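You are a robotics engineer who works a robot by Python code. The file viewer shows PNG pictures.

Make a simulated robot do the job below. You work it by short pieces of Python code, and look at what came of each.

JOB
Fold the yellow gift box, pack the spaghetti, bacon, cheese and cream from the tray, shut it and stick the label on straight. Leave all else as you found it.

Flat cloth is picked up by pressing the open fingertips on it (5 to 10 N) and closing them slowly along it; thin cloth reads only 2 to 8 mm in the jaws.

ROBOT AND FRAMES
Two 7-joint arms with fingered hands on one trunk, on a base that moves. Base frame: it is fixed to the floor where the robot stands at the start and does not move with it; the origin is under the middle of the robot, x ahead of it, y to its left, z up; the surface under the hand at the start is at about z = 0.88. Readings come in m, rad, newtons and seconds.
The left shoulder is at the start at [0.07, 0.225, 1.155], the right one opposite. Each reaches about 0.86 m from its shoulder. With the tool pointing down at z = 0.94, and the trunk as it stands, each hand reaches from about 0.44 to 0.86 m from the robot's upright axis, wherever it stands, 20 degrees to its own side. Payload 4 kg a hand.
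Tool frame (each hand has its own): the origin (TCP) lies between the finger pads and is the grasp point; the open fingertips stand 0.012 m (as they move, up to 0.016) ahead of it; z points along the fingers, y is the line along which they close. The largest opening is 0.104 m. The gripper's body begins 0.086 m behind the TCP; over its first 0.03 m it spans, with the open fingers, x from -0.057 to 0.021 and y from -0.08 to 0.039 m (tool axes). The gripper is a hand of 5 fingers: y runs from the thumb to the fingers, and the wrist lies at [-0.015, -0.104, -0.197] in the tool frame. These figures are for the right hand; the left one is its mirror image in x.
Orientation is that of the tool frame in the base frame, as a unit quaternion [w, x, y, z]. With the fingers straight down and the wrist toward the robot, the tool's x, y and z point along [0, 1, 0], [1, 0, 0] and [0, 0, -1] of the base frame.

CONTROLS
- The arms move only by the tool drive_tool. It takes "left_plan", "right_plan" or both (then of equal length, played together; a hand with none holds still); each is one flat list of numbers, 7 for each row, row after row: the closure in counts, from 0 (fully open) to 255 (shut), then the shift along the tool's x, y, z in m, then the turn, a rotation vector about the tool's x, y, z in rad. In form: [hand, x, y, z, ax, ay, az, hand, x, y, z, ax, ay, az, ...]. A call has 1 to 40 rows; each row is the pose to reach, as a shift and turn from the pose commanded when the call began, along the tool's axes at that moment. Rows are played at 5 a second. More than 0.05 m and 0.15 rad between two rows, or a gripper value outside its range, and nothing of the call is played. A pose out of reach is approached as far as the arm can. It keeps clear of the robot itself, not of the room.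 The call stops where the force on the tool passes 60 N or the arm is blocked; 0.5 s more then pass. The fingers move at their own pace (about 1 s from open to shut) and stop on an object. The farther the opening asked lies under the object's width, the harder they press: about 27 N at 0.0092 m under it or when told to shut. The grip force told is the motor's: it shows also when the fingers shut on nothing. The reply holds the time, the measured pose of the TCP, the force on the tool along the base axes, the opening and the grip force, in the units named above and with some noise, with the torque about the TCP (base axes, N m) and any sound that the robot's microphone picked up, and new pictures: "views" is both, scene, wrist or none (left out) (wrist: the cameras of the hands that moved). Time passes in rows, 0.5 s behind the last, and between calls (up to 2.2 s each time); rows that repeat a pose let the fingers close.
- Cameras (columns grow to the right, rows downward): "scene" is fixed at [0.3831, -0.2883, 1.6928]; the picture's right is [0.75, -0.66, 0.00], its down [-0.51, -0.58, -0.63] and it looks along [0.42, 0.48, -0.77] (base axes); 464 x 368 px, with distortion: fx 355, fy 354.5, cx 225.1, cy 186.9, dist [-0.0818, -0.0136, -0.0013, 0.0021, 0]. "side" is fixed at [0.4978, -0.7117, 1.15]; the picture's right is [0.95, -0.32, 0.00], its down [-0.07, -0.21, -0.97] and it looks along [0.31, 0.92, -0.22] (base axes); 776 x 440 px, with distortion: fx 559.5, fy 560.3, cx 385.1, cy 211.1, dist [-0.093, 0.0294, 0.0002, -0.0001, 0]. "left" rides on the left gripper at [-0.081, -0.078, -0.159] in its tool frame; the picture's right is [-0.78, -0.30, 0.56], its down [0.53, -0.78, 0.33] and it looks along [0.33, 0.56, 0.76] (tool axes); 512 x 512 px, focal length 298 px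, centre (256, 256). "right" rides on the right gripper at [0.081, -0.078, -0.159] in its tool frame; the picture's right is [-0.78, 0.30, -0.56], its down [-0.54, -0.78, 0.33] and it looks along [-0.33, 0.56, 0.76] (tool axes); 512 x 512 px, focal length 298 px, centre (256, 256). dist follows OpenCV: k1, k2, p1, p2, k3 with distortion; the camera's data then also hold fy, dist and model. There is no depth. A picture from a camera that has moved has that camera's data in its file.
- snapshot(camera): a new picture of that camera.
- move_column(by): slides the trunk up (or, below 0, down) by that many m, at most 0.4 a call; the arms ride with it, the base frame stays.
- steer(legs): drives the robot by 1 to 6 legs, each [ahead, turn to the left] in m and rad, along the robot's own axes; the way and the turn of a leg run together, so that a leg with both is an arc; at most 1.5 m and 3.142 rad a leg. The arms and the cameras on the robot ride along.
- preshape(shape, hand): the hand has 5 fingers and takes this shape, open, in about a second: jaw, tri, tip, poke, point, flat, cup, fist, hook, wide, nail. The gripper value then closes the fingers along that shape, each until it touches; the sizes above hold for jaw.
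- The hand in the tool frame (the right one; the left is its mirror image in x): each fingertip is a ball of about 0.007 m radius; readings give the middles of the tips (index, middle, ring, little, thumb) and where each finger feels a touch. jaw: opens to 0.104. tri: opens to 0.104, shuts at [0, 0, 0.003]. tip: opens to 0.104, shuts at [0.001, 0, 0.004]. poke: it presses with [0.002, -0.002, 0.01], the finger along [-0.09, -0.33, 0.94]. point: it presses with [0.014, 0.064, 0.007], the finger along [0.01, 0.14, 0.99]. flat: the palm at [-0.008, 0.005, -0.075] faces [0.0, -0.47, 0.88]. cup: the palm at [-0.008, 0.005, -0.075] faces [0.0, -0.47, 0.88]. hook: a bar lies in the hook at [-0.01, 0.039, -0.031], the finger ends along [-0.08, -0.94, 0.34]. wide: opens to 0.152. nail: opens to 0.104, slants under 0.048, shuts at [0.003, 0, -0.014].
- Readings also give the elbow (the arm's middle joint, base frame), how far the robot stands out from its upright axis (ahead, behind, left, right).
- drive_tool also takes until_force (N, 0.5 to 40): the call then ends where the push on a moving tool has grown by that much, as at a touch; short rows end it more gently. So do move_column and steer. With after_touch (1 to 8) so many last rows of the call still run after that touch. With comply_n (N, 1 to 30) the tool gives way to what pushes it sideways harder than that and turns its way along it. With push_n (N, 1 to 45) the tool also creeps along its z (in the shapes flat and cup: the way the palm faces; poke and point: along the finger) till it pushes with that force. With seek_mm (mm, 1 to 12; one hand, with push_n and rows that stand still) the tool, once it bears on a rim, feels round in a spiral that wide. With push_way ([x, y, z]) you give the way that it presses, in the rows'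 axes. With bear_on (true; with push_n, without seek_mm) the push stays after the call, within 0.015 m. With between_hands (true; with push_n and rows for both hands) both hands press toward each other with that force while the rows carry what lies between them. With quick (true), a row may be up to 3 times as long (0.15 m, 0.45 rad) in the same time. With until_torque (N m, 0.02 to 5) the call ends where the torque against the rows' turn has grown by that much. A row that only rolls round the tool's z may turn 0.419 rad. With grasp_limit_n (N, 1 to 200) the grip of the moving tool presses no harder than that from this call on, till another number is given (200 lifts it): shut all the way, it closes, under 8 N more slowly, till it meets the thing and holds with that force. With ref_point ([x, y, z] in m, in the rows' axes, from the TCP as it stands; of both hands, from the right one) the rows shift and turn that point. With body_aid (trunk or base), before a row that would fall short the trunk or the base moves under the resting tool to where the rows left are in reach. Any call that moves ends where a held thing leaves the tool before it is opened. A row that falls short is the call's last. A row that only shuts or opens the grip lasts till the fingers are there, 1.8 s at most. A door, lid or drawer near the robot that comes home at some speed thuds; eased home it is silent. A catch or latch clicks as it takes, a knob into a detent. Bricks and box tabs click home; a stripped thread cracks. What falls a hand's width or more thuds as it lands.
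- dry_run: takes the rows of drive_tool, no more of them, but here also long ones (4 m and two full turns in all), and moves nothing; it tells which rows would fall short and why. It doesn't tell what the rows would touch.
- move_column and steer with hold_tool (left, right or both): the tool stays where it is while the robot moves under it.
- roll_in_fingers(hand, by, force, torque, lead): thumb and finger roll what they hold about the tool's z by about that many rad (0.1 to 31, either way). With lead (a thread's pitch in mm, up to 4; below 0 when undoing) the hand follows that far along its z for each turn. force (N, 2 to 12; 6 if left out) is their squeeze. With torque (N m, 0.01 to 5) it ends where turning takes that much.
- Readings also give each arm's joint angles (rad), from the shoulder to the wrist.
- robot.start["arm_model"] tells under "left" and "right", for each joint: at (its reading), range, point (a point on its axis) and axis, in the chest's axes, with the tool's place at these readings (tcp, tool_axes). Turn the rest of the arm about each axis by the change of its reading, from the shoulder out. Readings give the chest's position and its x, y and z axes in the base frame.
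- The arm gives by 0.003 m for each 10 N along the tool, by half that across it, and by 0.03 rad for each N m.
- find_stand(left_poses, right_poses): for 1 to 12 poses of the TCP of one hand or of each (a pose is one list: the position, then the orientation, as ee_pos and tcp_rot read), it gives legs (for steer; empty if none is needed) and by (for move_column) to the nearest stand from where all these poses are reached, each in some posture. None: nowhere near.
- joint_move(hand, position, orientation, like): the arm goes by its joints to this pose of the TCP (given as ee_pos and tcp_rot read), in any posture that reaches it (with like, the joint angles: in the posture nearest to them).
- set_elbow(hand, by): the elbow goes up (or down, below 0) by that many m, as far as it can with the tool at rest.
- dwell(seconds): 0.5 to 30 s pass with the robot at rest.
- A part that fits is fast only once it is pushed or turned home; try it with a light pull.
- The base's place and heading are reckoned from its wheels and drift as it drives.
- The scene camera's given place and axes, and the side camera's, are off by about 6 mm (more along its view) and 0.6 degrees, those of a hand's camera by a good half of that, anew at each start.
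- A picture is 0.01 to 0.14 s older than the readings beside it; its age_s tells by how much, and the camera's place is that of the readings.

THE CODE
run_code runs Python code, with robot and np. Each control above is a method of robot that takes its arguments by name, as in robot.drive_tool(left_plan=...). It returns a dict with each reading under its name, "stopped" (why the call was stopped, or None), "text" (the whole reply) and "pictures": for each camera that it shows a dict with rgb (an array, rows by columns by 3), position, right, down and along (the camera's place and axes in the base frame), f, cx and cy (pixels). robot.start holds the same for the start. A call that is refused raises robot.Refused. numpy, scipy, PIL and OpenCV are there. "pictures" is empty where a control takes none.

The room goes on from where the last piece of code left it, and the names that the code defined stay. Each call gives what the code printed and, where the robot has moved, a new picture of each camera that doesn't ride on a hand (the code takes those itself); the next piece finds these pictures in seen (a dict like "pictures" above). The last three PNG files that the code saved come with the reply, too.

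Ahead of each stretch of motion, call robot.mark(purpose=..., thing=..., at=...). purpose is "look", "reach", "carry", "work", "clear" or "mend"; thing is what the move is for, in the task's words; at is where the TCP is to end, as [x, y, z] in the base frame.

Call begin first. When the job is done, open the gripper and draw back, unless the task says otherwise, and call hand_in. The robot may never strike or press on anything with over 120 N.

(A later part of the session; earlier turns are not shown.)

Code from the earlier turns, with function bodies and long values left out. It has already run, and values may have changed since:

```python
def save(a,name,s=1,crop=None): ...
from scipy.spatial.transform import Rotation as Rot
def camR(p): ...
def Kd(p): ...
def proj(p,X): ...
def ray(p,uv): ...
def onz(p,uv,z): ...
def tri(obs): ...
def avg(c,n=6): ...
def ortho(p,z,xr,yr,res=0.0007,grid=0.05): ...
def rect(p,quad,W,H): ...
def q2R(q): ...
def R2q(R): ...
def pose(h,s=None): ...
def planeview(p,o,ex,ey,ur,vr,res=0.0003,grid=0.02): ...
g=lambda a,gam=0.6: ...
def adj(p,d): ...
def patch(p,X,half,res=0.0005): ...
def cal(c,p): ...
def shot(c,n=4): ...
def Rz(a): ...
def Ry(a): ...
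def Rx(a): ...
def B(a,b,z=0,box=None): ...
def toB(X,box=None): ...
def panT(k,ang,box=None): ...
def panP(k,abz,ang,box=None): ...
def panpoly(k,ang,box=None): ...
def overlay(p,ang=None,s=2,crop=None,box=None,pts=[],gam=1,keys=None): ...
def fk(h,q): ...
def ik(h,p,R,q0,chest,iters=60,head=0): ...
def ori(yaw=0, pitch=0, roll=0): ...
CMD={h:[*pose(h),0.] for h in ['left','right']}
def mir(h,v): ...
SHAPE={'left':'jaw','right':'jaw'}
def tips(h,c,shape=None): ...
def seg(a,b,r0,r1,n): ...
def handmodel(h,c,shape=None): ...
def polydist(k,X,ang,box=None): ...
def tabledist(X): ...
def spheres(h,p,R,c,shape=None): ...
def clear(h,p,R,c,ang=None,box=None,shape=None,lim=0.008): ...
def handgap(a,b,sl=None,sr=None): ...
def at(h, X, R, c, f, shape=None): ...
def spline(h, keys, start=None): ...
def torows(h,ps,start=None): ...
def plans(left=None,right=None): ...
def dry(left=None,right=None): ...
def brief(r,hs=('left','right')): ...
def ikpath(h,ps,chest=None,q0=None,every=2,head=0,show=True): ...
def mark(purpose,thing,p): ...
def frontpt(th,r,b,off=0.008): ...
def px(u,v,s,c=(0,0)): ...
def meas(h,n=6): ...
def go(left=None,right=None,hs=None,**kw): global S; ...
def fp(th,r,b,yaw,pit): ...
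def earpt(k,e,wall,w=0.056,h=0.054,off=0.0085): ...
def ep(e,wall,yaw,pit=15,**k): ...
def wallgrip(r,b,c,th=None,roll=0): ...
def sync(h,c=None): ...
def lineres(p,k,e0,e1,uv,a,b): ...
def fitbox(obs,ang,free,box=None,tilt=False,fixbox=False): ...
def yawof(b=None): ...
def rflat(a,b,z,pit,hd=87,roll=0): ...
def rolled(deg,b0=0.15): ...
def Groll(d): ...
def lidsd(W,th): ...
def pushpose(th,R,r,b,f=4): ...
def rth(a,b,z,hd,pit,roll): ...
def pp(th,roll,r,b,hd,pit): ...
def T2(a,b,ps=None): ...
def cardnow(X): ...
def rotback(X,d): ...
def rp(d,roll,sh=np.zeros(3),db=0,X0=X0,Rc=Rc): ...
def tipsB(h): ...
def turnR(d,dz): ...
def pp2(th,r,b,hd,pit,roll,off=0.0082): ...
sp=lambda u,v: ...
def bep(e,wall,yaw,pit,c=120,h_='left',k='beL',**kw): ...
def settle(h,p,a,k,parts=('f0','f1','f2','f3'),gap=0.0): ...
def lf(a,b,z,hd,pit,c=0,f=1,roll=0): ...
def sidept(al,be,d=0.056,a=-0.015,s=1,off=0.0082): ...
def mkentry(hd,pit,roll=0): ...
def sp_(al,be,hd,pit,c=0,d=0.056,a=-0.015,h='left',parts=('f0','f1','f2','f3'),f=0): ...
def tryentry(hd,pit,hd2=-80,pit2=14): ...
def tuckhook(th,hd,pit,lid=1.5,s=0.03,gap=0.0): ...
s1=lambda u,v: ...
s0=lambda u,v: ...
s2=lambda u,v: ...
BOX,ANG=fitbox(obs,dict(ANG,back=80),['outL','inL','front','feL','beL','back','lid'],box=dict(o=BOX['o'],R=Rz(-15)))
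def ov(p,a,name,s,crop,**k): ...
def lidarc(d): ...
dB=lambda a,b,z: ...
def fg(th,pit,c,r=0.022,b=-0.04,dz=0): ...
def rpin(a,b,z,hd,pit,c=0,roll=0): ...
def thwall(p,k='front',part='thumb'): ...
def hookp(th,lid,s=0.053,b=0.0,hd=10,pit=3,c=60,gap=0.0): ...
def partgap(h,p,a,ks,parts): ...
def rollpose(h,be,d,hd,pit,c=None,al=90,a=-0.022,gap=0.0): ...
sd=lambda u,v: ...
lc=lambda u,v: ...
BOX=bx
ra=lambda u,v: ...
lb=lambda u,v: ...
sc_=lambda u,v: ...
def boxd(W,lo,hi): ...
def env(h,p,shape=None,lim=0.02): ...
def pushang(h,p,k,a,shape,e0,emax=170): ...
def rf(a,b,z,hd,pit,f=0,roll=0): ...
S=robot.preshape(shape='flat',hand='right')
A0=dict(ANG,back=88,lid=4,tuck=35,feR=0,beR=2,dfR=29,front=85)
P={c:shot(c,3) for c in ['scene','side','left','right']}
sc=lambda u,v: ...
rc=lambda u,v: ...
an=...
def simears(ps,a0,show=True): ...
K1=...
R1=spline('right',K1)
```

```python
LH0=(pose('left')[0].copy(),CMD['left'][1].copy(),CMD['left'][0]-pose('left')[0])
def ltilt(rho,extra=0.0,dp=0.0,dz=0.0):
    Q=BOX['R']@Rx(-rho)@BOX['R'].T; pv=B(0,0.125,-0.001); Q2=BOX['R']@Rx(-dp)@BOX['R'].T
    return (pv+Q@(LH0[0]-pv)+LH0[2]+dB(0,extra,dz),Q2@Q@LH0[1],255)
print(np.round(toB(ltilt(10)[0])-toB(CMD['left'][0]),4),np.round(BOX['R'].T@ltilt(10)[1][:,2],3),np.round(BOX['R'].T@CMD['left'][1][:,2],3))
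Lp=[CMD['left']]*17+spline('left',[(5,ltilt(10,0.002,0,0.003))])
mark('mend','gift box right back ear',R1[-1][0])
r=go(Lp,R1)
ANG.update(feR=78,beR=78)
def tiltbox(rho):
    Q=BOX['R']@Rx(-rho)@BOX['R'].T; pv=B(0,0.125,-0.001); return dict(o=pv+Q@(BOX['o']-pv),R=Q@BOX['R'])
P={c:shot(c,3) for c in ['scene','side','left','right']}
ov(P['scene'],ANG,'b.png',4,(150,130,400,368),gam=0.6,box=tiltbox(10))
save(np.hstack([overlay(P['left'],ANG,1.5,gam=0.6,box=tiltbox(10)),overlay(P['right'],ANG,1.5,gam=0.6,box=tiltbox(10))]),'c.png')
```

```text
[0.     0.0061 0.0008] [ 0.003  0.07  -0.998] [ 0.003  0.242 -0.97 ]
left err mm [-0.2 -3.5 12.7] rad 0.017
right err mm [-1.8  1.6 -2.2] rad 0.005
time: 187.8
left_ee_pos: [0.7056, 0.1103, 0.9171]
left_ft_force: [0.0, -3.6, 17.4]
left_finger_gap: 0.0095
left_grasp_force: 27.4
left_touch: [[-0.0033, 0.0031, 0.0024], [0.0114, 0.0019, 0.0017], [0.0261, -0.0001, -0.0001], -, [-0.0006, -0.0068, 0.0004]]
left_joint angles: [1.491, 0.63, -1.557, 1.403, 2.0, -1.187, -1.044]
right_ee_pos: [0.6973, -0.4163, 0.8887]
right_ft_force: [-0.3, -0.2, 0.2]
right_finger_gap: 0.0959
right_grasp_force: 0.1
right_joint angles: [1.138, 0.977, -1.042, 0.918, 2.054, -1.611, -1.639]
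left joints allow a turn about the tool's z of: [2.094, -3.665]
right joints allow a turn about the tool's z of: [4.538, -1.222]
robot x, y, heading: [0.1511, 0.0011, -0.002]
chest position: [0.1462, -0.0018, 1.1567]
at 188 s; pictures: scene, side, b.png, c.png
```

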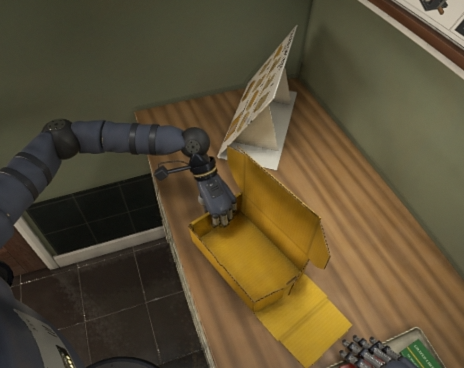

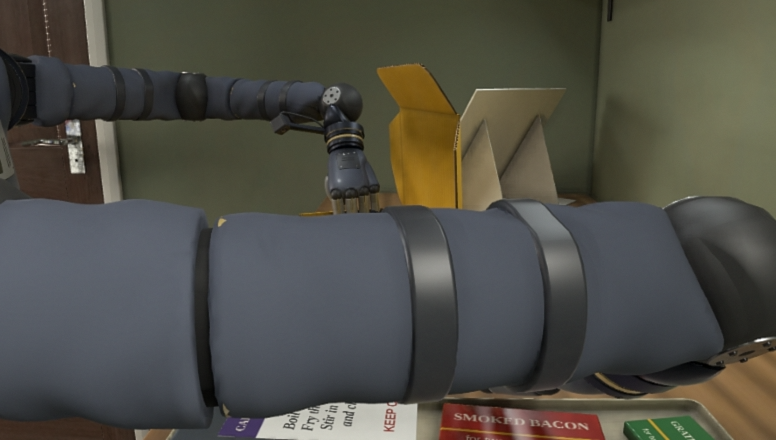

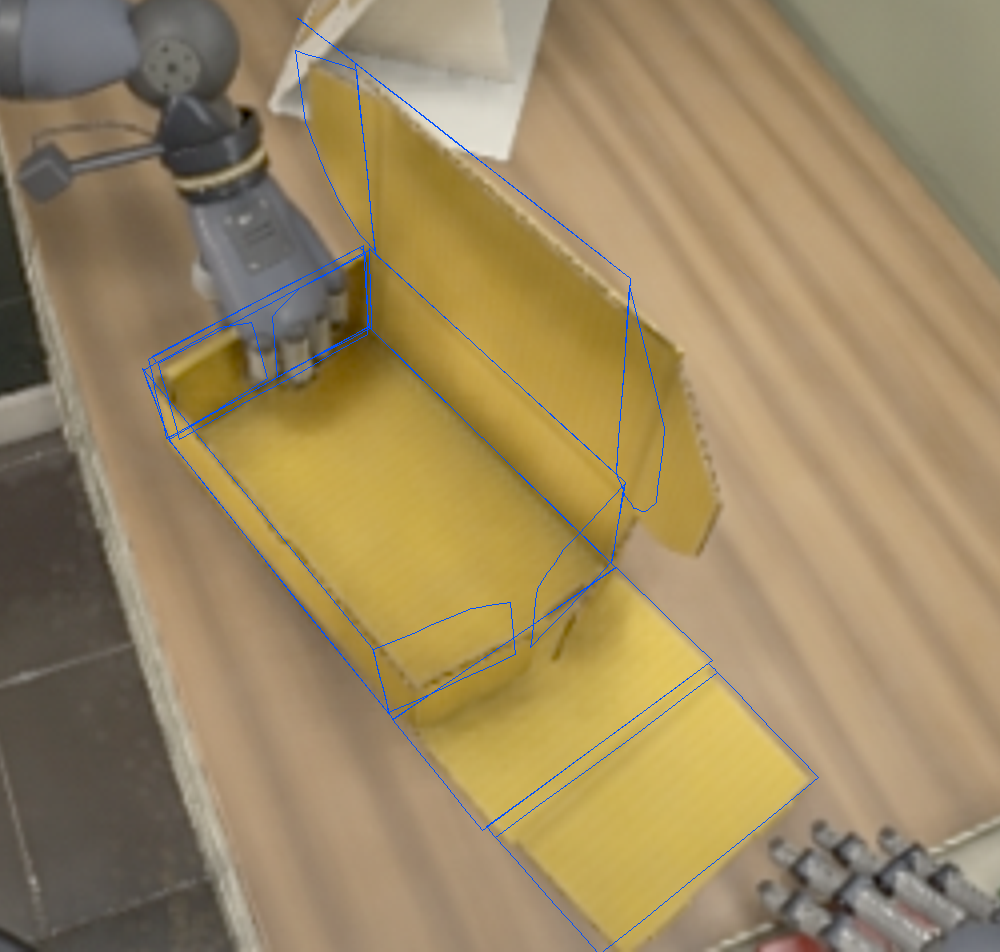

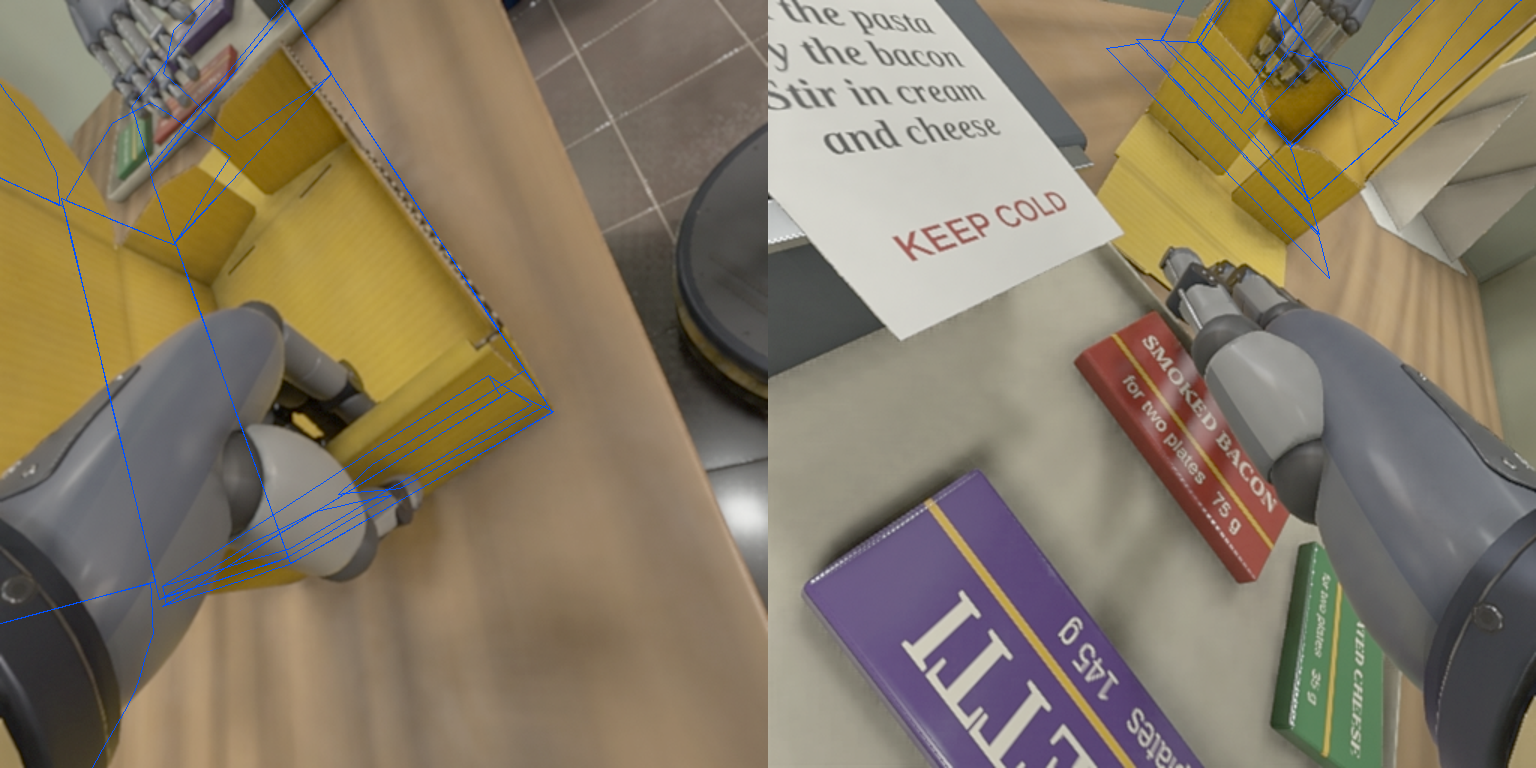

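```python
sc=lambda u,v:px(u,v,4,(150,130)); rc=lambda u,v:px(u-768,v,1.5,(0,0)); lc=lambda u,v:px(u,v,1.5,(0,0))
pc,pr,pl_=P['scene'],P['right'],P['left']
obs=[(pc,'inR',(0.076,-0.286),sc(815,778)),(pc,'front',(-0.1585,-0.1212),sc(421,686)),(pc,'front',(-0.1585,0.1212),sc(158,385)),(pc,'lid',(0.3155,-0.114),sc(683,350)),(pc,'outR',(0.082,-0.2028),sc(718,667)),(pc,'outR',(-0.082,-0.2028),sc(505,843)),
(pc,'beR',(0.0835,-0.199),sc(556,661)),
(pr,'base',(-0.0815,-0.1248),rc(1148,112)),(pr,'outR',(-0.082,-0.2028),rc(1116,156)),(pr,'base',(0.0815,-0.1248),rc(1286,243)),(pr,'back',(0.1585,-0.1212),rc(1366,184)),(pr,'beR',(0.0835,-0.199),rc(1231,198)),(pr,'feR',(-0.0835,-0.199),rc(1226,175)),
(pl_,'base',(-0.043,-0.1187),lc(314,183)),(pl_,'base',(0.043,-0.1187),lc(242,261)),(pl_,'front',(-0.1585,-0.1212),lc(287,45)),(pl_,'base',(-0.0815,0.1248),lc(552,411)),(pl_,'feR',(-0.0835,-0.199),lc(268,194))]
bx,an=fitbox(obs,ANG,['beR','feR','outR','lid'],tilt=True)
for c in ((-0.0815,0.1248),(0.0815,0.1248),(-0.0815,-0.1248),(0.0815,-0.1248)): print(np.round(B(*c,0,bx),4))
print(np.round(panP('inR',[0,-0.286,0],an,bx),4))
ov(P['scene'],an,'b.png',4,(150,130,400,368),gam=0.6,box=bx)
print(S['left_torque'],np.round(toB(pose('left')[0]+np.array(S['left_fingertips'])@pose('left')[1].T,bx),4))
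```

```text
o [0.7138, -0.0093, 0.8825] zyx [-3.04, -1.42, -0.45] {'beR': 70.4, 'feR': 76.2, 'outR': -2.3, 'lid': 2.5} res [-1.3, -0.1, -1.5, 0.0, -1.0, 0.4, -0.4, -0.5, -1.8, -0.9, 1.5, -0.4, 0.4, 0.9, -2.5, 1.0, -1.5, -1.3, 1.0, 0.6, -1.3, -3.1, -2.3, -0.2, -4.5, 2.2, -0.4, 0.6, -3.0, 0.5, -4.4, -0.9, -0.2, 0.6, -1.7, 3.0]
[0.6391 0.1197 0.8795]
[0.8018 0.111  0.8836]
[ 0.6258 -0.1296  0.8815]
[ 0.7886 -0.1382  0.8855]
[ 0.6988 -0.2948  0.8783]
[0.0, -0.01, -0.04] [[-0.0169  0.1125  0.0331]
 [-0.003   0.1124  0.0336]
 [ 0.0129  0.1105  0.036 ]
 [ 0.0281  0.1075  0.047 ]
 [-0.0123  0.1307  0.036 ]]
at 188 s; pictures: b.png
```

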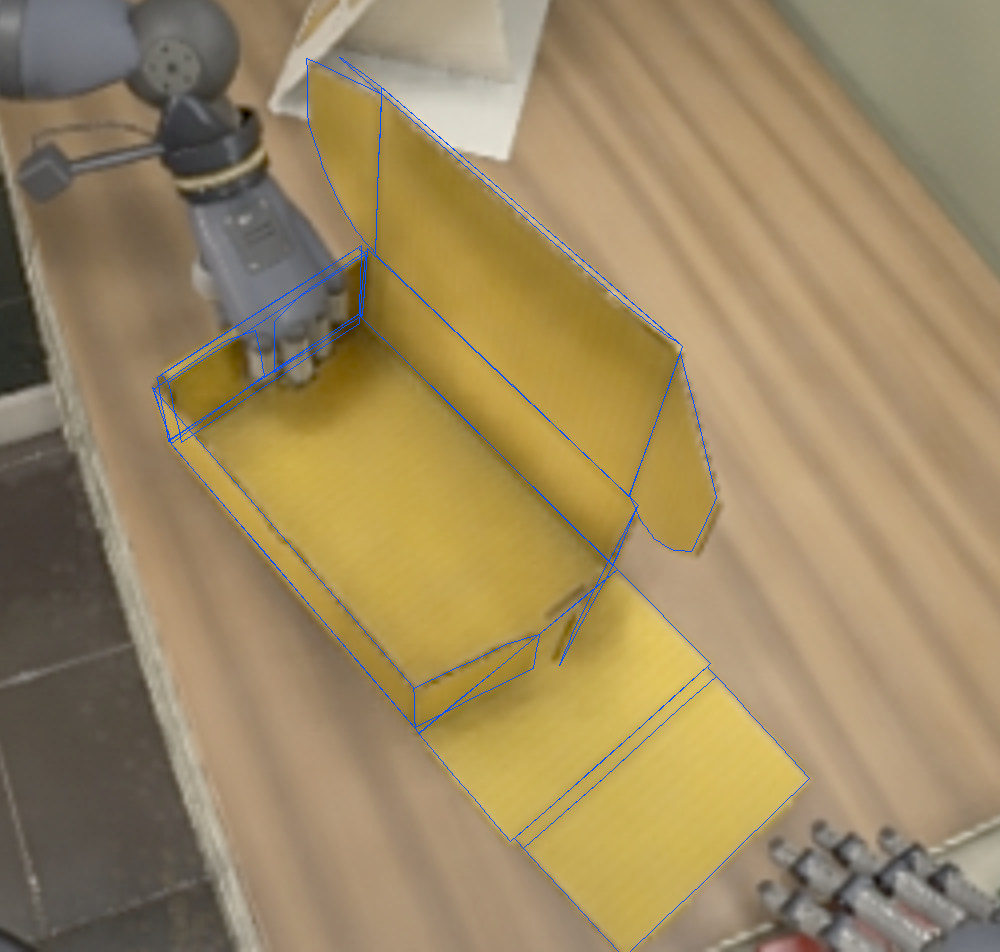

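```python
bx,an=fitbox(obs,ANG,['beR','feR','lid']); BOX=bx; YB=float(Rot.from_matrix(BOX['R']).as_euler('ZYX',degrees=True)[0]); ANG.update(an)
pL,RL=pose('left'); Xp=pL+RL@np.array([0.004,-0.002,0.003]); print(toB(Xp))
def lpinch(pit,db=0.0,dz=0.0,hd=-92): return at('left',Xp+dB(0,db,dz),ori(YB+hd,pit),255,[0.004,-0.002,0.003])
print(np.round(lpinch(-4,0,0,-94.5)[1]-RL,2))
Lp=spline('left',[(7,lpinch(21,0.006,-0.004))])
r=robot.dry_run(**plans(Lp)); print(r['text'][:200]); q=ikpath('left',Lp,every=3)
print(clear('left',*Lp[-1],ANG,box=tiltbox(10),lim=0.012))
```

```text
o [0.7134, -0.0087, 0.882] zyx [-2.95, 0.0, 0.0] {'beR': 70.9, 'feR': 75.8, 'lid': 3.8} res [-1.2, -0.5, -0.8, -0.5, -0.6, -0.4, 0.3, 0.4, -2.1, -0.9, 1.5, -0.9, -0.1, 0.9, -2.3, 0.4, 0.0, -3.9, -1.1, 1.9, -3.1, 0.1, -3.4, 0.2, -5.4, 3.0, 0.1, 0.8, -1.1, 1.7, -6.3, -0.2, 0.1, -0.3, -0.7, 3.6]
[-0.00971906  0.12030924  0.0322959 ]
[[ 0.    0.   -0.02]
 [ 0.   -0.    0.01]
 [-0.02 -0.01  0.  ]]
every row is in reach
left fingertips at the last pose, as now bent (base frame): [[0.702, 0.111, 0.916], [0.716, 0.11, 0.916], [0.732, 0.11, 0.919], [0.748, 0.112, 0.929], [0.706, 0.128, 0.91]]
0 [ 1.41  0.63 -1.47  1.37  1.97 -1.22 -1.07] e0 a0 elb [0.49 0.4  1.11]
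3 [ 1.25  0.69 -1.27  1.35  2.07 -1.23 -1.19] e0 a0 elb [0.47 0.42 1.08]
6 [ 1.09  0.69 -1.06  1.31  2.11 -1.26 -1.26] e0 a0 elb [0.46 0.42 1.04]
['feL-thumb -2', 'beL-f2 2', 'outL-thumb -6', 'strL-f0 7', 'inL-f0 -3']
at 188 s; pictures: scene, side
```

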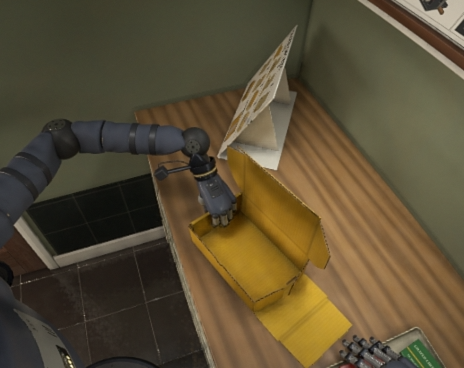

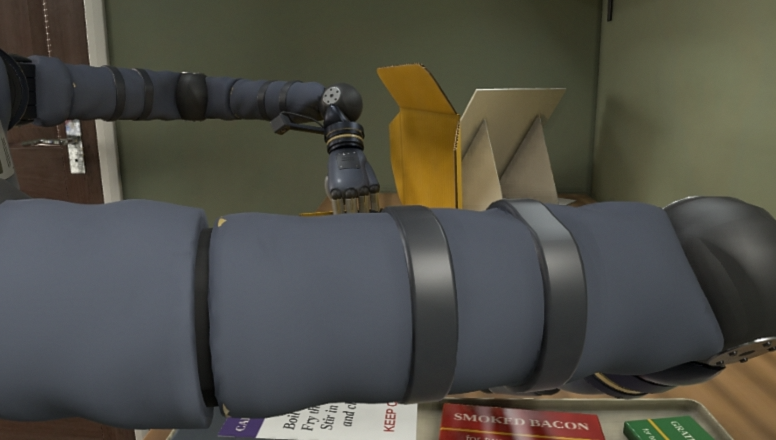

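```python
Lp=spline('left',[(7,lpinch(21,0.007,-0.008))])
mark('work','gift box',Lp[-1][0])
r=go(Lp)
P={c:shot(c,3) for c in ['scene','left','right']}
ov(P['scene'],ANG,'b.png',4,(150,110,400,368),gam=0.6,box=tiltbox(10))
save(np.hstack([overlay(P['left'],None,1.5,gam=0.6,box=tiltbox(10)),overlay(P['right'],ANG,1.5,gam=0.6,box=tiltbox(10))]),'c.png')
print(tipsB('left'),S['left_torque'])
```

```text
left err mm [0.3 1.  7.4] rad 0.011
time: 189.4
left_ee_pos: [0.7065, 0.1195, 0.9172]
left_ft_force: [0.9, 0.4, 9.0]
left_finger_gap: 0.0091
left_grasp_force: 27.1
left_touch: [[-0.0091, 0.0045, 0.0019], [0.0102, 0.0031, 0.0003], [0.0278, 0.002, -0.001], [0.0419, 0.0044, -0.0128], [-0.002, -0.0062, 0.0003]]
left_joint angles: [1.274, 0.745, -1.368, 1.328, 2.334, -1.134, -1.358]
right_ee_pos: [0.6994, -0.4151, 0.8897]
right_ft_force: [0.5, 0.6, 0.2]
right_finger_gap: 0.0959
right_grasp_force: 0.1
right_joint angles: [1.136, 0.976, -1.04, 0.918, 2.054, -1.611, -1.639]
left joints allow a turn about the tool's z of: [1.92, -0.873]
robot x, y, heading: [0.1511, 0.0011, -0.002]
chest position: [0.1475, 0.0002, 1.1567]
[[-0.022  0.119  0.036]
 [-0.003  0.119  0.036]
 [ 0.013  0.12   0.037]
 [ 0.028  0.123  0.049]
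 [-0.015  0.137  0.032]] [0.16, -0.08, -0.22]
at 189 s; pictures: scene, side, b.png, c.png
```

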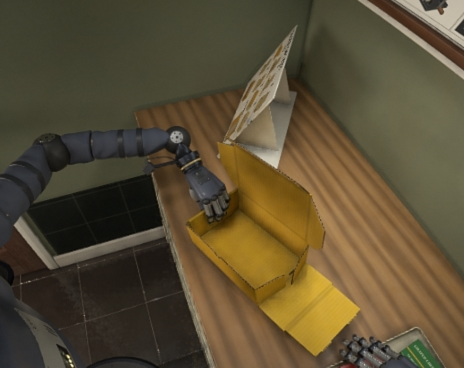

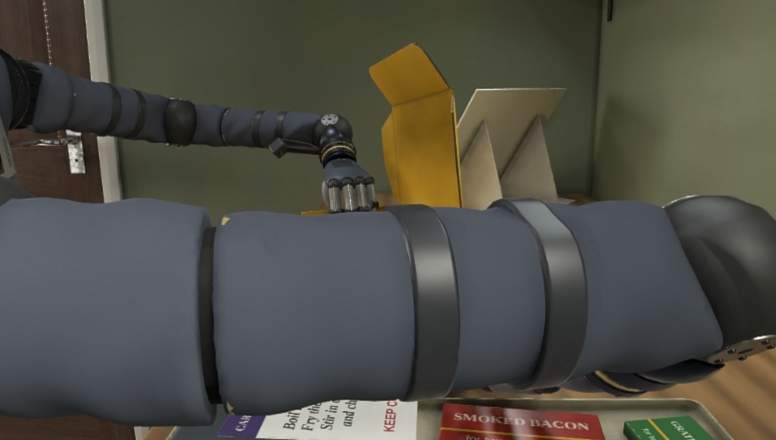

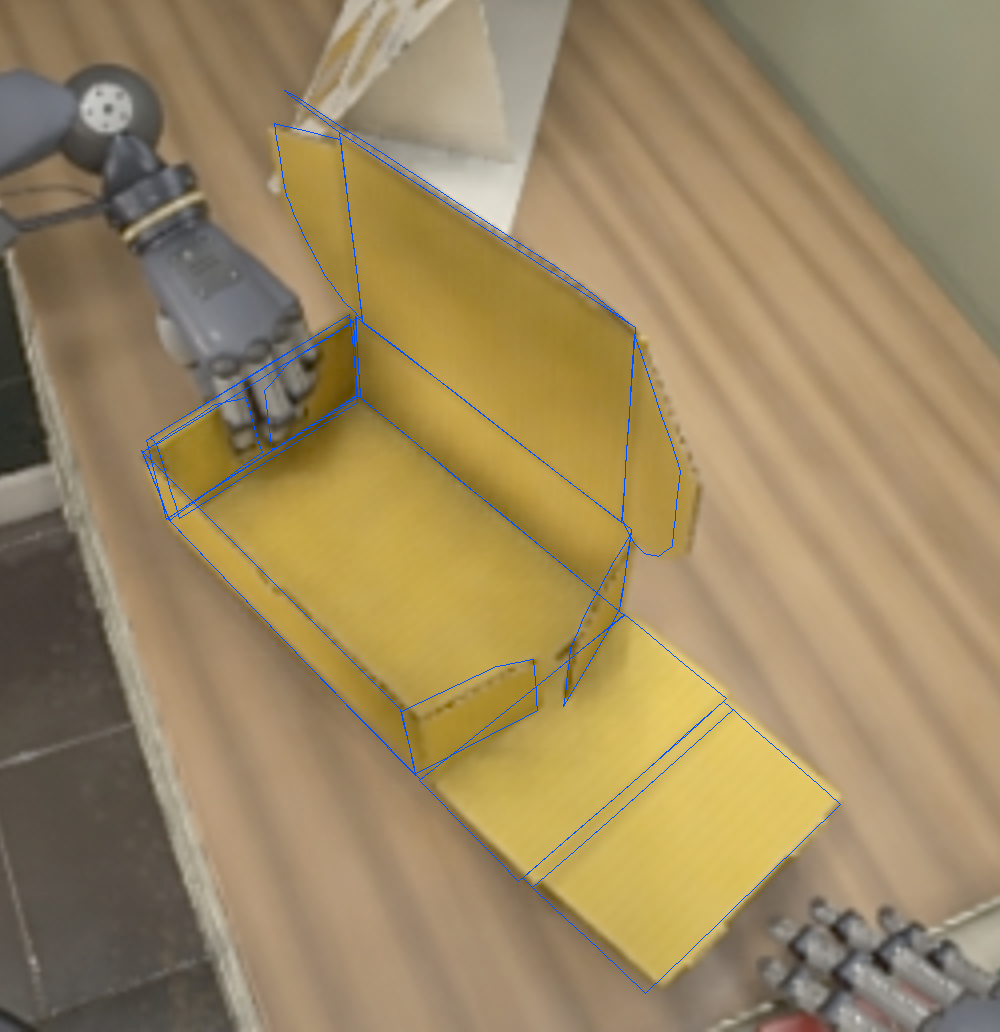

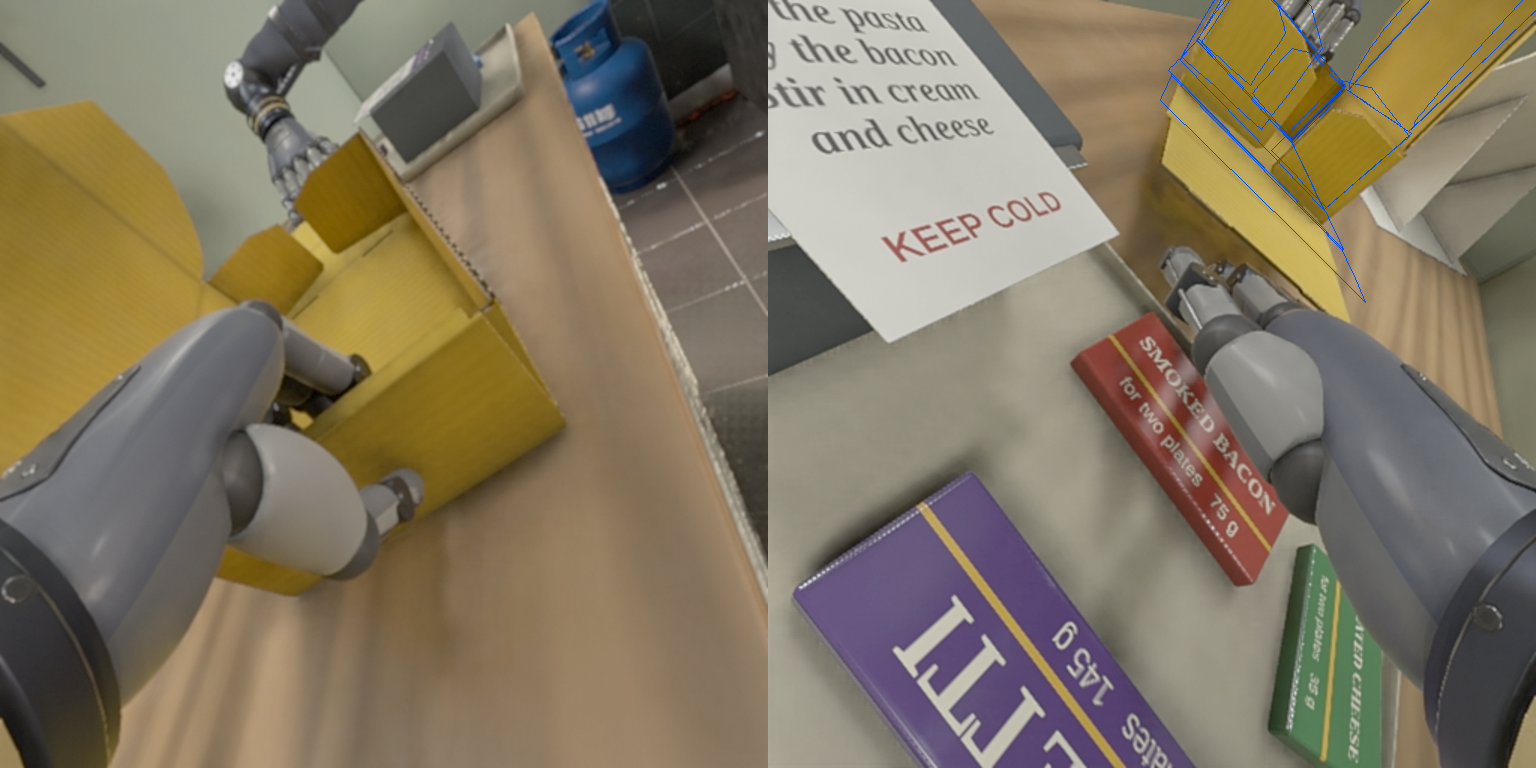

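```python
sc=lambda u,v:px(u,v,4,(150,110)); pc,pr,pl_=P['scene'],P['right'],P['left']; CREAM1=pl_
obs=[(pc,'inR',(0.076,-0.286),sc(842,800)),(pc,'inR',(-0.076,-0.286),sc(661,988)),(pc,'front',(-0.1585,-0.1212),sc(420,720)),(pc,'front',(-0.1585,0.1212),sc(147,455)),(pc,'lid',(0.3155,-0.114),sc(645,340)),(pc,'outR',(0.082,-0.2028),sc(733,695)),(pc,'outR',(-0.082,-0.2028),sc(528,878)),(pc,'base',(-0.0815,0.1248),sc(170,517)),
(pr,'inR',(-0.076,-0.286),rc(1163,161)),(pr,'outR',(-0.082,-0.2028),rc(1168,113)),(pr,'base',(0.0815,-0.1248),rc(1329,224)),(pr,'back',(0.1585,-0.1212),rc(1406,154)),(pr,'beR',(0.0835,-0.199),rc(1273,170)),(pr,'feR',(-0.0835,-0.199),rc(1262,148))]
bt,an=fitbox(obs,ANG,['beR','feR','outR','lid'],box=tiltbox(7),tilt=True)
for c in ((-0.0815,0.1248),(0.0815,0.1248),(-0.0815,-0.1248),(0.0815,-0.1248)): print(np.round(toB(B(*c,0,bt)),4))
for a in (-0.076,0.076): print(np.round(toB(panP('inR',[a,-0.286,0],an,bt)),4))
print(tipsB('right'))
for uv in ((0.50,-0.26),(0.662,-0.321),(0.871,-0.404)): print(np.round(toB([*uv,0.896]),3))
```

```text
o [0.7218, -0.0057, 0.8973] zyx [-1.15, -1.11, -7.94] {'beR': 71.7, 'feR': 89.0, 'outR': -0.9, 'lid': 4.2} res [1.1, -1.6, 0.7, -0.6, 0.2, -1.6, 1.0, -0.4, 0.0, 0.0, 0.2, -1.4, 2.2, -0.2, 0.9, 0.1, -1.6, 0.2, 1.0, -1.0, -2.4, 0.4, 0.9, -2.0, -1.8, 0.9, 0.1, -0.0]
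[-0.0767  0.1245 -0.0035]
[ 0.0861  0.1296 -0.0004]
[-0.0696 -0.1226  0.0309]
[ 0.0932 -0.1175  0.0341]
[-0.0595 -0.2824  0.0508]
[ 0.0924 -0.2776  0.0537]
[[-0.006 -0.315  0.044]
 [ 0.017 -0.304  0.041]
 [ 0.039 -0.313  0.044]
 [ 0.061 -0.338  0.049]
 [-0.034 -0.357  0.061]]
[-0.2   -0.262  0.014]
[-0.035 -0.315  0.014]
[ 0.178 -0.387  0.014]
at 189 s; pictures: none, as the robot has not moved
```

```python
mid=(B(-0.0815,0.125,0,bt)+B(0.0815,0.125,0,bt))/2; Rn=Rz(-1.3)
BOX=dict(o=np.r_[(mid-Rn@[0,0.125,0])[:2],0.882],R=Rn); YB=-1.3; print(BOX['o'])
ANG.update(feR=77,beR=71,lid=4)
def wallp(al,be=0,d=0.045,hd=90,pit=6,a=-0.02):
    X,A_=sidept(al,be,d,a,-1); p=at('right',X,ori(YB+hd,pit),0,0)
    return settle('right',p,A_,'inR'),A_
for al in (18,25,35,50,65,80,90):
    p,a_=wallp(al); print(al,np.round(toB(p[0]+p[1]@tips('right',0)[0]),3),clear('right',*p,a_,lim=0.006),env('right',p))
print(tipsB('right'),tipsB('left'))
e1=rf(-0.014,-0.29,0.028,90,8); e2=rf(-0.016,-0.262,0.024,90,8)
for p in (e1,e2): print(clear('right',*p,ANG,box=tiltbox(7),lim=0.02),env('right',p))
```

```text
[ 0.72181123 -0.00688588  0.882     ]
18 [-0.02  -0.255  0.021] ['inR-f1 0'] ['tray-thumb 14']
25 [-0.02  -0.25   0.041] ['inR-f1 0'] []
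35 [-0.02  -0.238  0.066] ['inR-f1 -0'] []
50 [-0.02  -0.219  0.091] ['inR-f1 -0'] []
65 [-0.02  -0.194  0.112] ['inR-f1 -0'] []
80 [-0.02  -0.164  0.125] ['inR-f1 -0'] []
90 [-0.02  -0.142  0.13 ] ['inR-f1 -0', 'dfR-f3 -2'] []
[[-0.023 -0.316  0.044]
 [-0.    -0.306  0.041]
 [ 0.022 -0.316  0.044]
 [ 0.043 -0.341  0.049]
 [-0.053 -0.358  0.061]] [[-0.027  0.117  0.036]
 [-0.008  0.117  0.036]
 [ 0.008  0.117  0.037]
 [ 0.023  0.12   0.049]
 [-0.02   0.135  0.032]]
['inR-f1 12', 'table-f2 16'] ['tray-f0 15']
['inR-f1 0', 'table-f2 12'] ['tray-thumb 14']
at 189 s; pictures: none, as the robot has not moved
```

```python
Xp=B(-0.0145,0.1217,0.0335)
Rr=spline('right',[(2,e1),(2,e2),(4,wallp(21,a=-0.017)[0]),(4,wallp(29,a=-0.018)[0]),(3,wallp(42,a=-0.02)[0])])
Lp=[CMD['left']]*3+spline('left',[(10,lpinch(-19,0,-0.013,hd=-91))])
print(torows('left',Lp)[1],clear('left',*Lp[-1],ANG,lim=0.012))
mark('work','gift box right side wall',Rr[-1][0])
r=go(Lp,Rr)
ANG.update(outR=42,feR=85,beR=85)
P={c:shot(c,3) for c in ['scene','left','right']}
ov(P['scene'],ANG,'b.png',4,(150,110,400,368),gam=0.6)
save(np.hstack([overlay(P['left'],ANG,1.5,gam=0.6),overlay(P['right'],ANG,1.5,gam=0.6)]),'c.png')
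print(tipsB('left'),S['left_torque'])
```

```text
[0.00106135 0.09346669] ['base-f0 9', 'feL-thumb -2', 'beL-f2 2', 'outL-thumb -6', 'strL-thumb -6', 'inL-f0 -4', 'table-f0 11']
left err mm [-1.2 -2.3 10.1] rad 0.016
right err mm [-2.2  0.2 -0.4] rad 0.005
time: 192.9
left_ee_pos: [0.7048, 0.1101, 0.9148]
left_ft_force: [-2.7, 1.2, 15.1]
left_finger_gap: 0.0098
left_grasp_force: 27.0
left_touch: [[-0.0031, 0.0011, 0.0022], [0.0132, 0.0017, 0.0051], [0.0269, 0.0002, -0.0007], -, [0.0003, -0.0099, -0.0014]]
left_joint angles: [1.618, 0.531, -1.717, 1.433, 1.848, -1.208, -0.764]
right_ee_pos: [0.7025, -0.3267, 0.9283]
right_ft_force: [0.4, -0.7, -0.5]
right_finger_gap: 0.0001
right_grasp_force: 0.1
right_touch: [-, [-0.0065, 0.1116, -0.0253], -, -, -]
right_joint angles: [1.159, 0.963, -1.025, 1.216, 2.018, -1.511, -1.358]
left joints allow a turn about the tool's z of: [2.094, -3.665]
right joints allow a turn about the tool's z of: [4.363, -1.745]
robot x, y, heading: [0.1511, 0.0011, -0.002]
chest position: [0.1463, -0.0007, 1.1574]
[[-0.022  0.113  0.03 ]
 [-0.008  0.111  0.03 ]
 [ 0.006  0.111  0.033]
 [ 0.022  0.105  0.043]
 [-0.02   0.13   0.036]] [-0.38, 0.07, -0.15]
at 193 s; pictures: scene, side, b.png, c.png
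```

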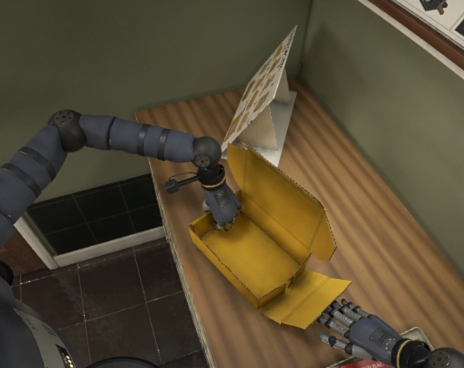

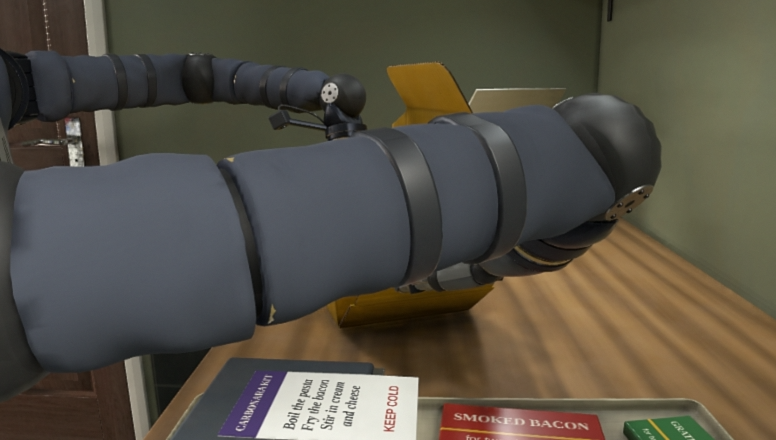

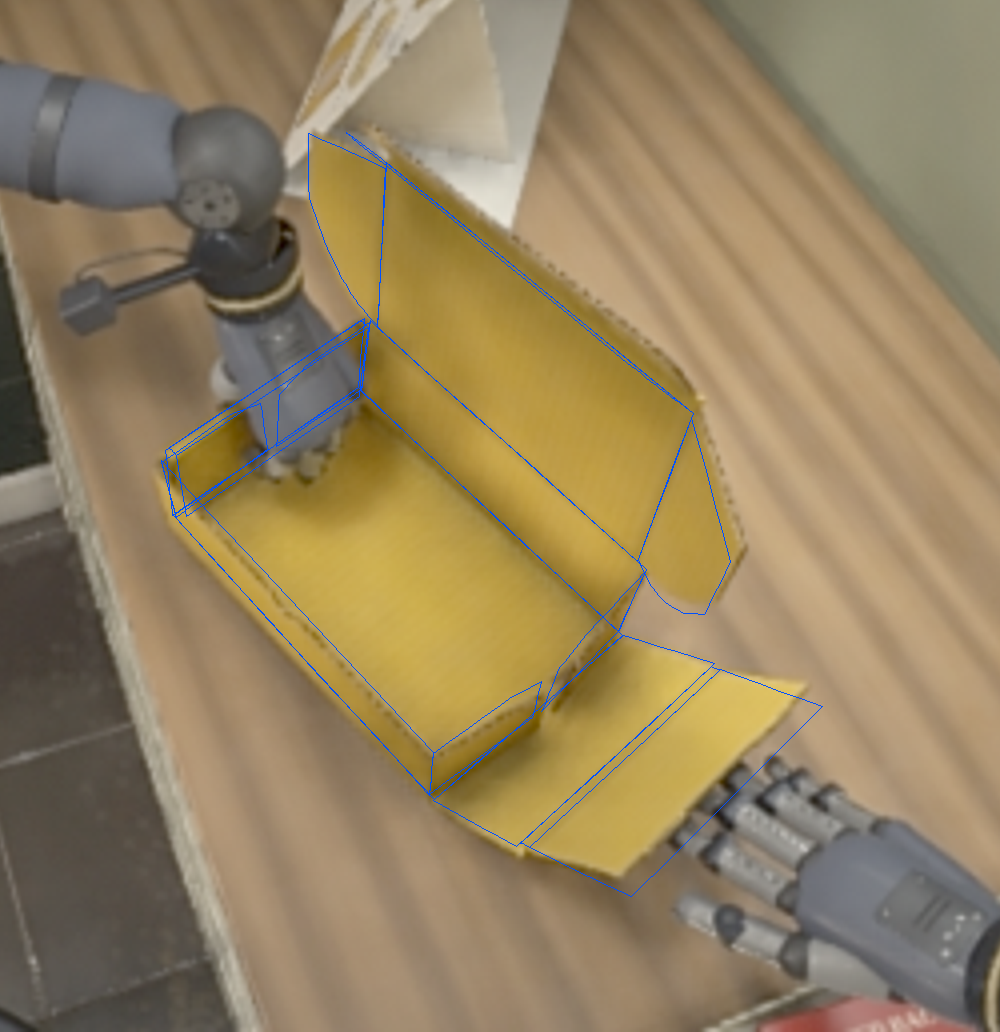

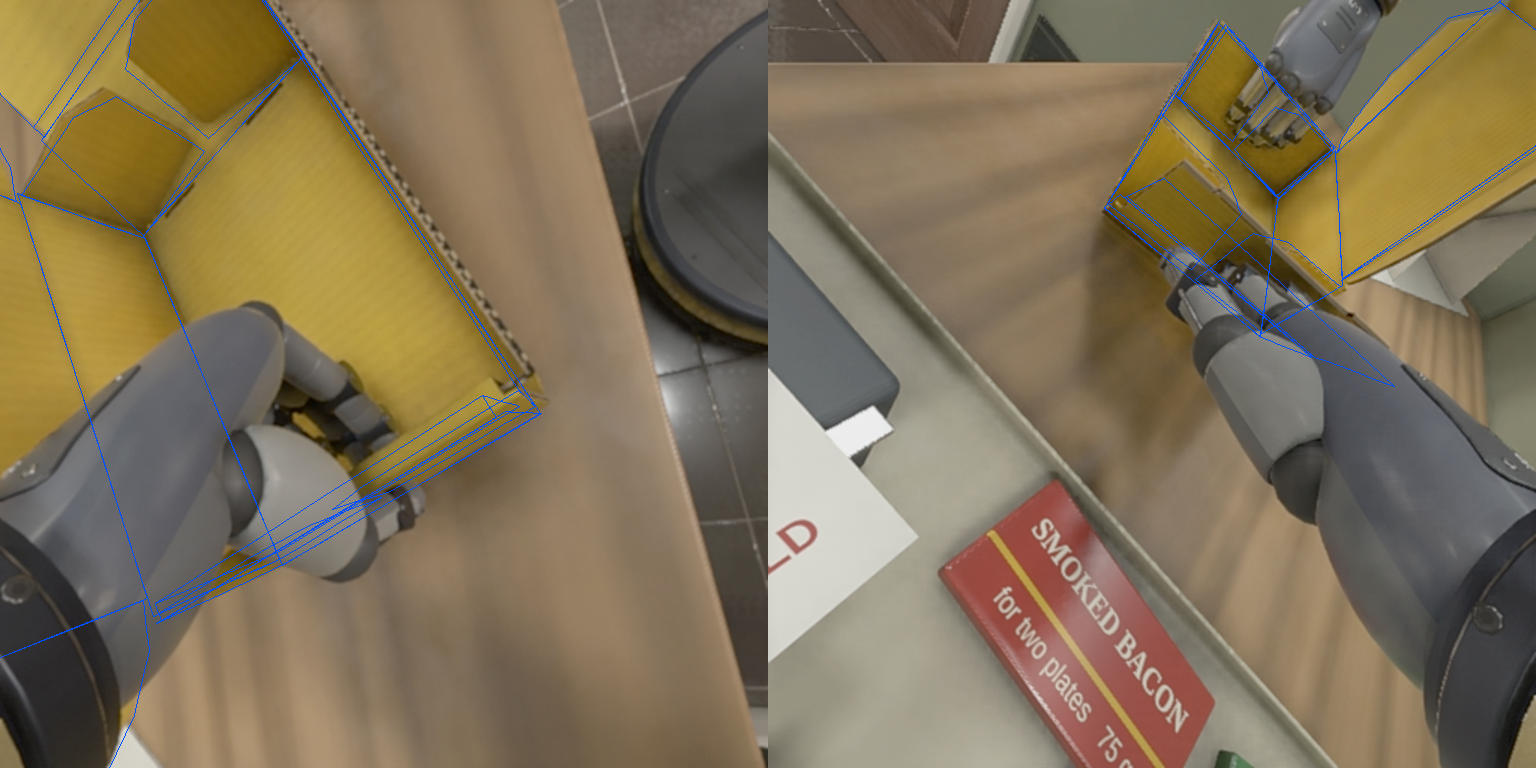

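```python
pc,pr,pl_=P['scene'],P['right'],P['left']; TRAY6=pr
obs=[(pc,'inR',(0.076,-0.286),sc(809,684)),(pc,'inR',(-0.076,-0.286),sc(621,877)),(pc,'front',(-0.1585,-0.1212),sc(434,755)),(pc,'front',(-0.1585,0.1212),sc(157,467)),(pc,'lid',(0.3155,-0.114),sc(704,400)),(pc,'outR',(0.082,-0.2028),sc(716,662)),(pc,'outR',(-0.082,-0.2028),sc(520,856)),(pc,'base',(-0.0815,0.1248),sc(172,520)),
(pr,'inR',(-0.076,-0.286),rc(1186,159)),(pr,'base',(-0.0815,-0.1248),rc(1103,208)),(pr,'back',(0.1585,-0.1212),rc(1347,285)),(pr,'front',(-0.1585,0.1212),rc(1216,21)),
(pl_,'beR',(0.0835,-0.199),lc(198,141)),(pl_,'feR',(-0.0835,-0.199),lc(204,125)),(pl_,'beR',(0.1415,-0.199),lc(104,87)),(pl_,'feR',(-0.1415,-0.199),lc(129,56)),(pl_,'base',(0.0815,-0.1248),lc(144,232)),(pl_,'base',(-0.043,-0.1187),lc(265,104)),(pl_,'base',(-0.0815,0.1248),lc(547,405))]
bx,an=fitbox(obs,dict(ANG,strR=8,inR=8),['beR','feR','outR','inR','lid','front','back'])
bt,an2=fitbox(obs,dict(ANG,strR=8,inR=8),['beR','feR','outR','inR','lid','front','back'],tilt=True)
save(g(shot('left',8)['rgb'],0.5),'a.png',5,(0,0,230,190))
```

```text
o [0.7187, -0.0075, 0.882] zyx [-0.33, 0.0, 0.0] {'beR': 79.1, 'feR': 77.0, 'outR': 39.5, 'inR': 5.1, 'lid': 2.9, 'front': 85.9, 'back': 85.7} res [1.0, 0.5, 0.9, 0.5, 0.9, -0.2, 0.6, -0.4, 0.3, 0.4, -0.2, 1.1, 0.3, -0.8, -0.8, 0.2, -2.0, -1.9, 0.4, -0.2, -2.3, 0.4, 0.8, -1.2, -1.0, -0.0, 1.3, 0.5, -0.0, 0.8, -3.7, 0.1, -0.2, 1.5, -1.3, 1.8, 0.5, -1.2]
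o [0.7188, -0.0077, 0.8809] zyx [-0.38, 0.08, -0.35] {'beR': 78.7, 'feR': 77.2, 'outR': 39.3, 'inR': 4.9, 'lid': 2.9, 'front': 85.5, 'back': 85.6} res [1.0, 0.5, 0.9, 0.5, 0.6, -0.2, 0.5, -0.1, 0.0, 0.0, -0.2, 1.1, 0.3, -0.8, -0.7, 0.6, -1.9, -1.9, 0.2, -0.0, -2.6, 0.6, -0.1, -0.1, -1.0, -0.3, 1.3, 0.4, 0.1, 1.0, -3.5, 0.1, 0.1, 1.5, -1.1, 2.0, 0.4, -1.1]
at 193 s; pictures: a.png
```

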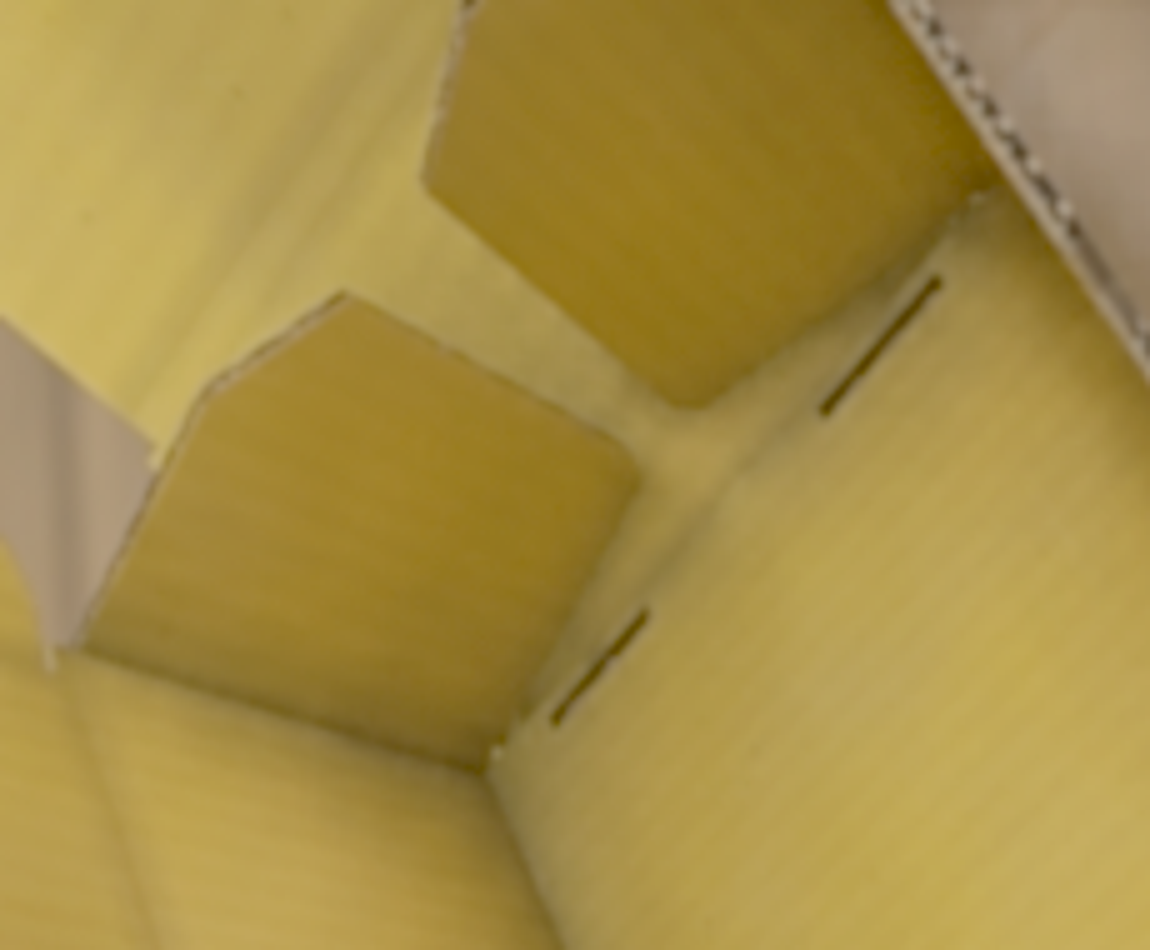

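```python
BOX=bx; YB=float(Rot.from_matrix(BOX['R']).as_euler('ZYX',degrees=True)[0]); ANG.update(an); ANG.update(feR=90,beR=90)
keys=[]
for n,(al,be,a,pit) in ((3,(55,13,-0.022,5)),(3,(72,13,-0.027,4)),(4,(90,18,-0.032,3))):
    p,a_=wallp(al,be,0.054,90,pit,a); keys.append((n,p)); print(al,np.round(toB(p[0]+p[1]@tips('right',0)[0]),3),clear('right',*p,a_,lim=0.008),env('right',p))
print(clear('right',*p,dict(a_,outR=82,strR=7,inR=7),shape='wide',lim=0.02),env('right',p,'wide',0.04))
Rr=spline('right',keys)
mark('work','gift box right side wall',Rr[-1][0])
r=go(right=Rr)
S=robot.preshape(shape='wide',hand='right'); SHAPE['right']='wide'
ANG.update(outR=82,strR=7,inR=7)
P={c:shot(c,3) for c in ['scene','left','right']}
ov(P['scene'],ANG,'b.png',4,(150,110,400,368),gam=0.6)
save(np.hstack([overlay(P['left'],ANG,1.5,gam=0.6),overlay(P['right'],ANG,1.5,gam=0.6)]),'c.png')
print(tipsB('right'),S['left_torque'])
```

```text
55 [-0.022 -0.207  0.115] ['inR-f1 -0'] []
72 [-0.027 -0.172  0.134] ['inR-f1 -0'] []
90 [-0.032 -0.124  0.142] ['inR-f1 -0'] []
['inR-f2 -3'] []
right err mm [-0.3 -1.9  0.6] rad 0.016
time: 195.4
left_ee_pos: [0.7058, 0.111, 0.9147]
left_ft_force: [-3.6, 4.7, 16.7]
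left_finger_gap: 0.0096
left_grasp_force: 26.6
left_touch: [[-0.0041, 0.0012, 0.0033], [0.013, 0.0022, 0.0068], [0.027, 0.0003, 0.0012], -, [-0.0008, -0.0184, -0.0242]]
left_joint angles: [1.616, 0.538, -1.714, 1.435, 1.852, -1.206, -0.77]
right_ee_pos: [0.6953, -0.2259, 0.9979]
right_ft_force: [3.6, -7.7, 0.2]
right_finger_gap: 0.0001
right_grasp_force: 0.1
right_touch: [-, [-0.0076, 0.1118, -0.017], -, -, -]
right_joint angles: [1.297, 0.874, -1.045, 1.445, 1.957, -1.482, -0.997]
right joints allow a turn about the tool's z of: [3.84, -1.92]
robot x, y, heading: [0.1511, 0.0011, -0.002]
chest position: [0.1463, -0.0002, 1.1574]
[[-0.03  -0.134  0.133]
 [-0.012 -0.133  0.131]
 [ 0.005 -0.134  0.136]
 [ 0.024 -0.142  0.155]
 [-0.036 -0.292  0.118]] [-0.31, 0.06, -0.12]
at 196 s; pictures: scene, side, b.png, c.png
```

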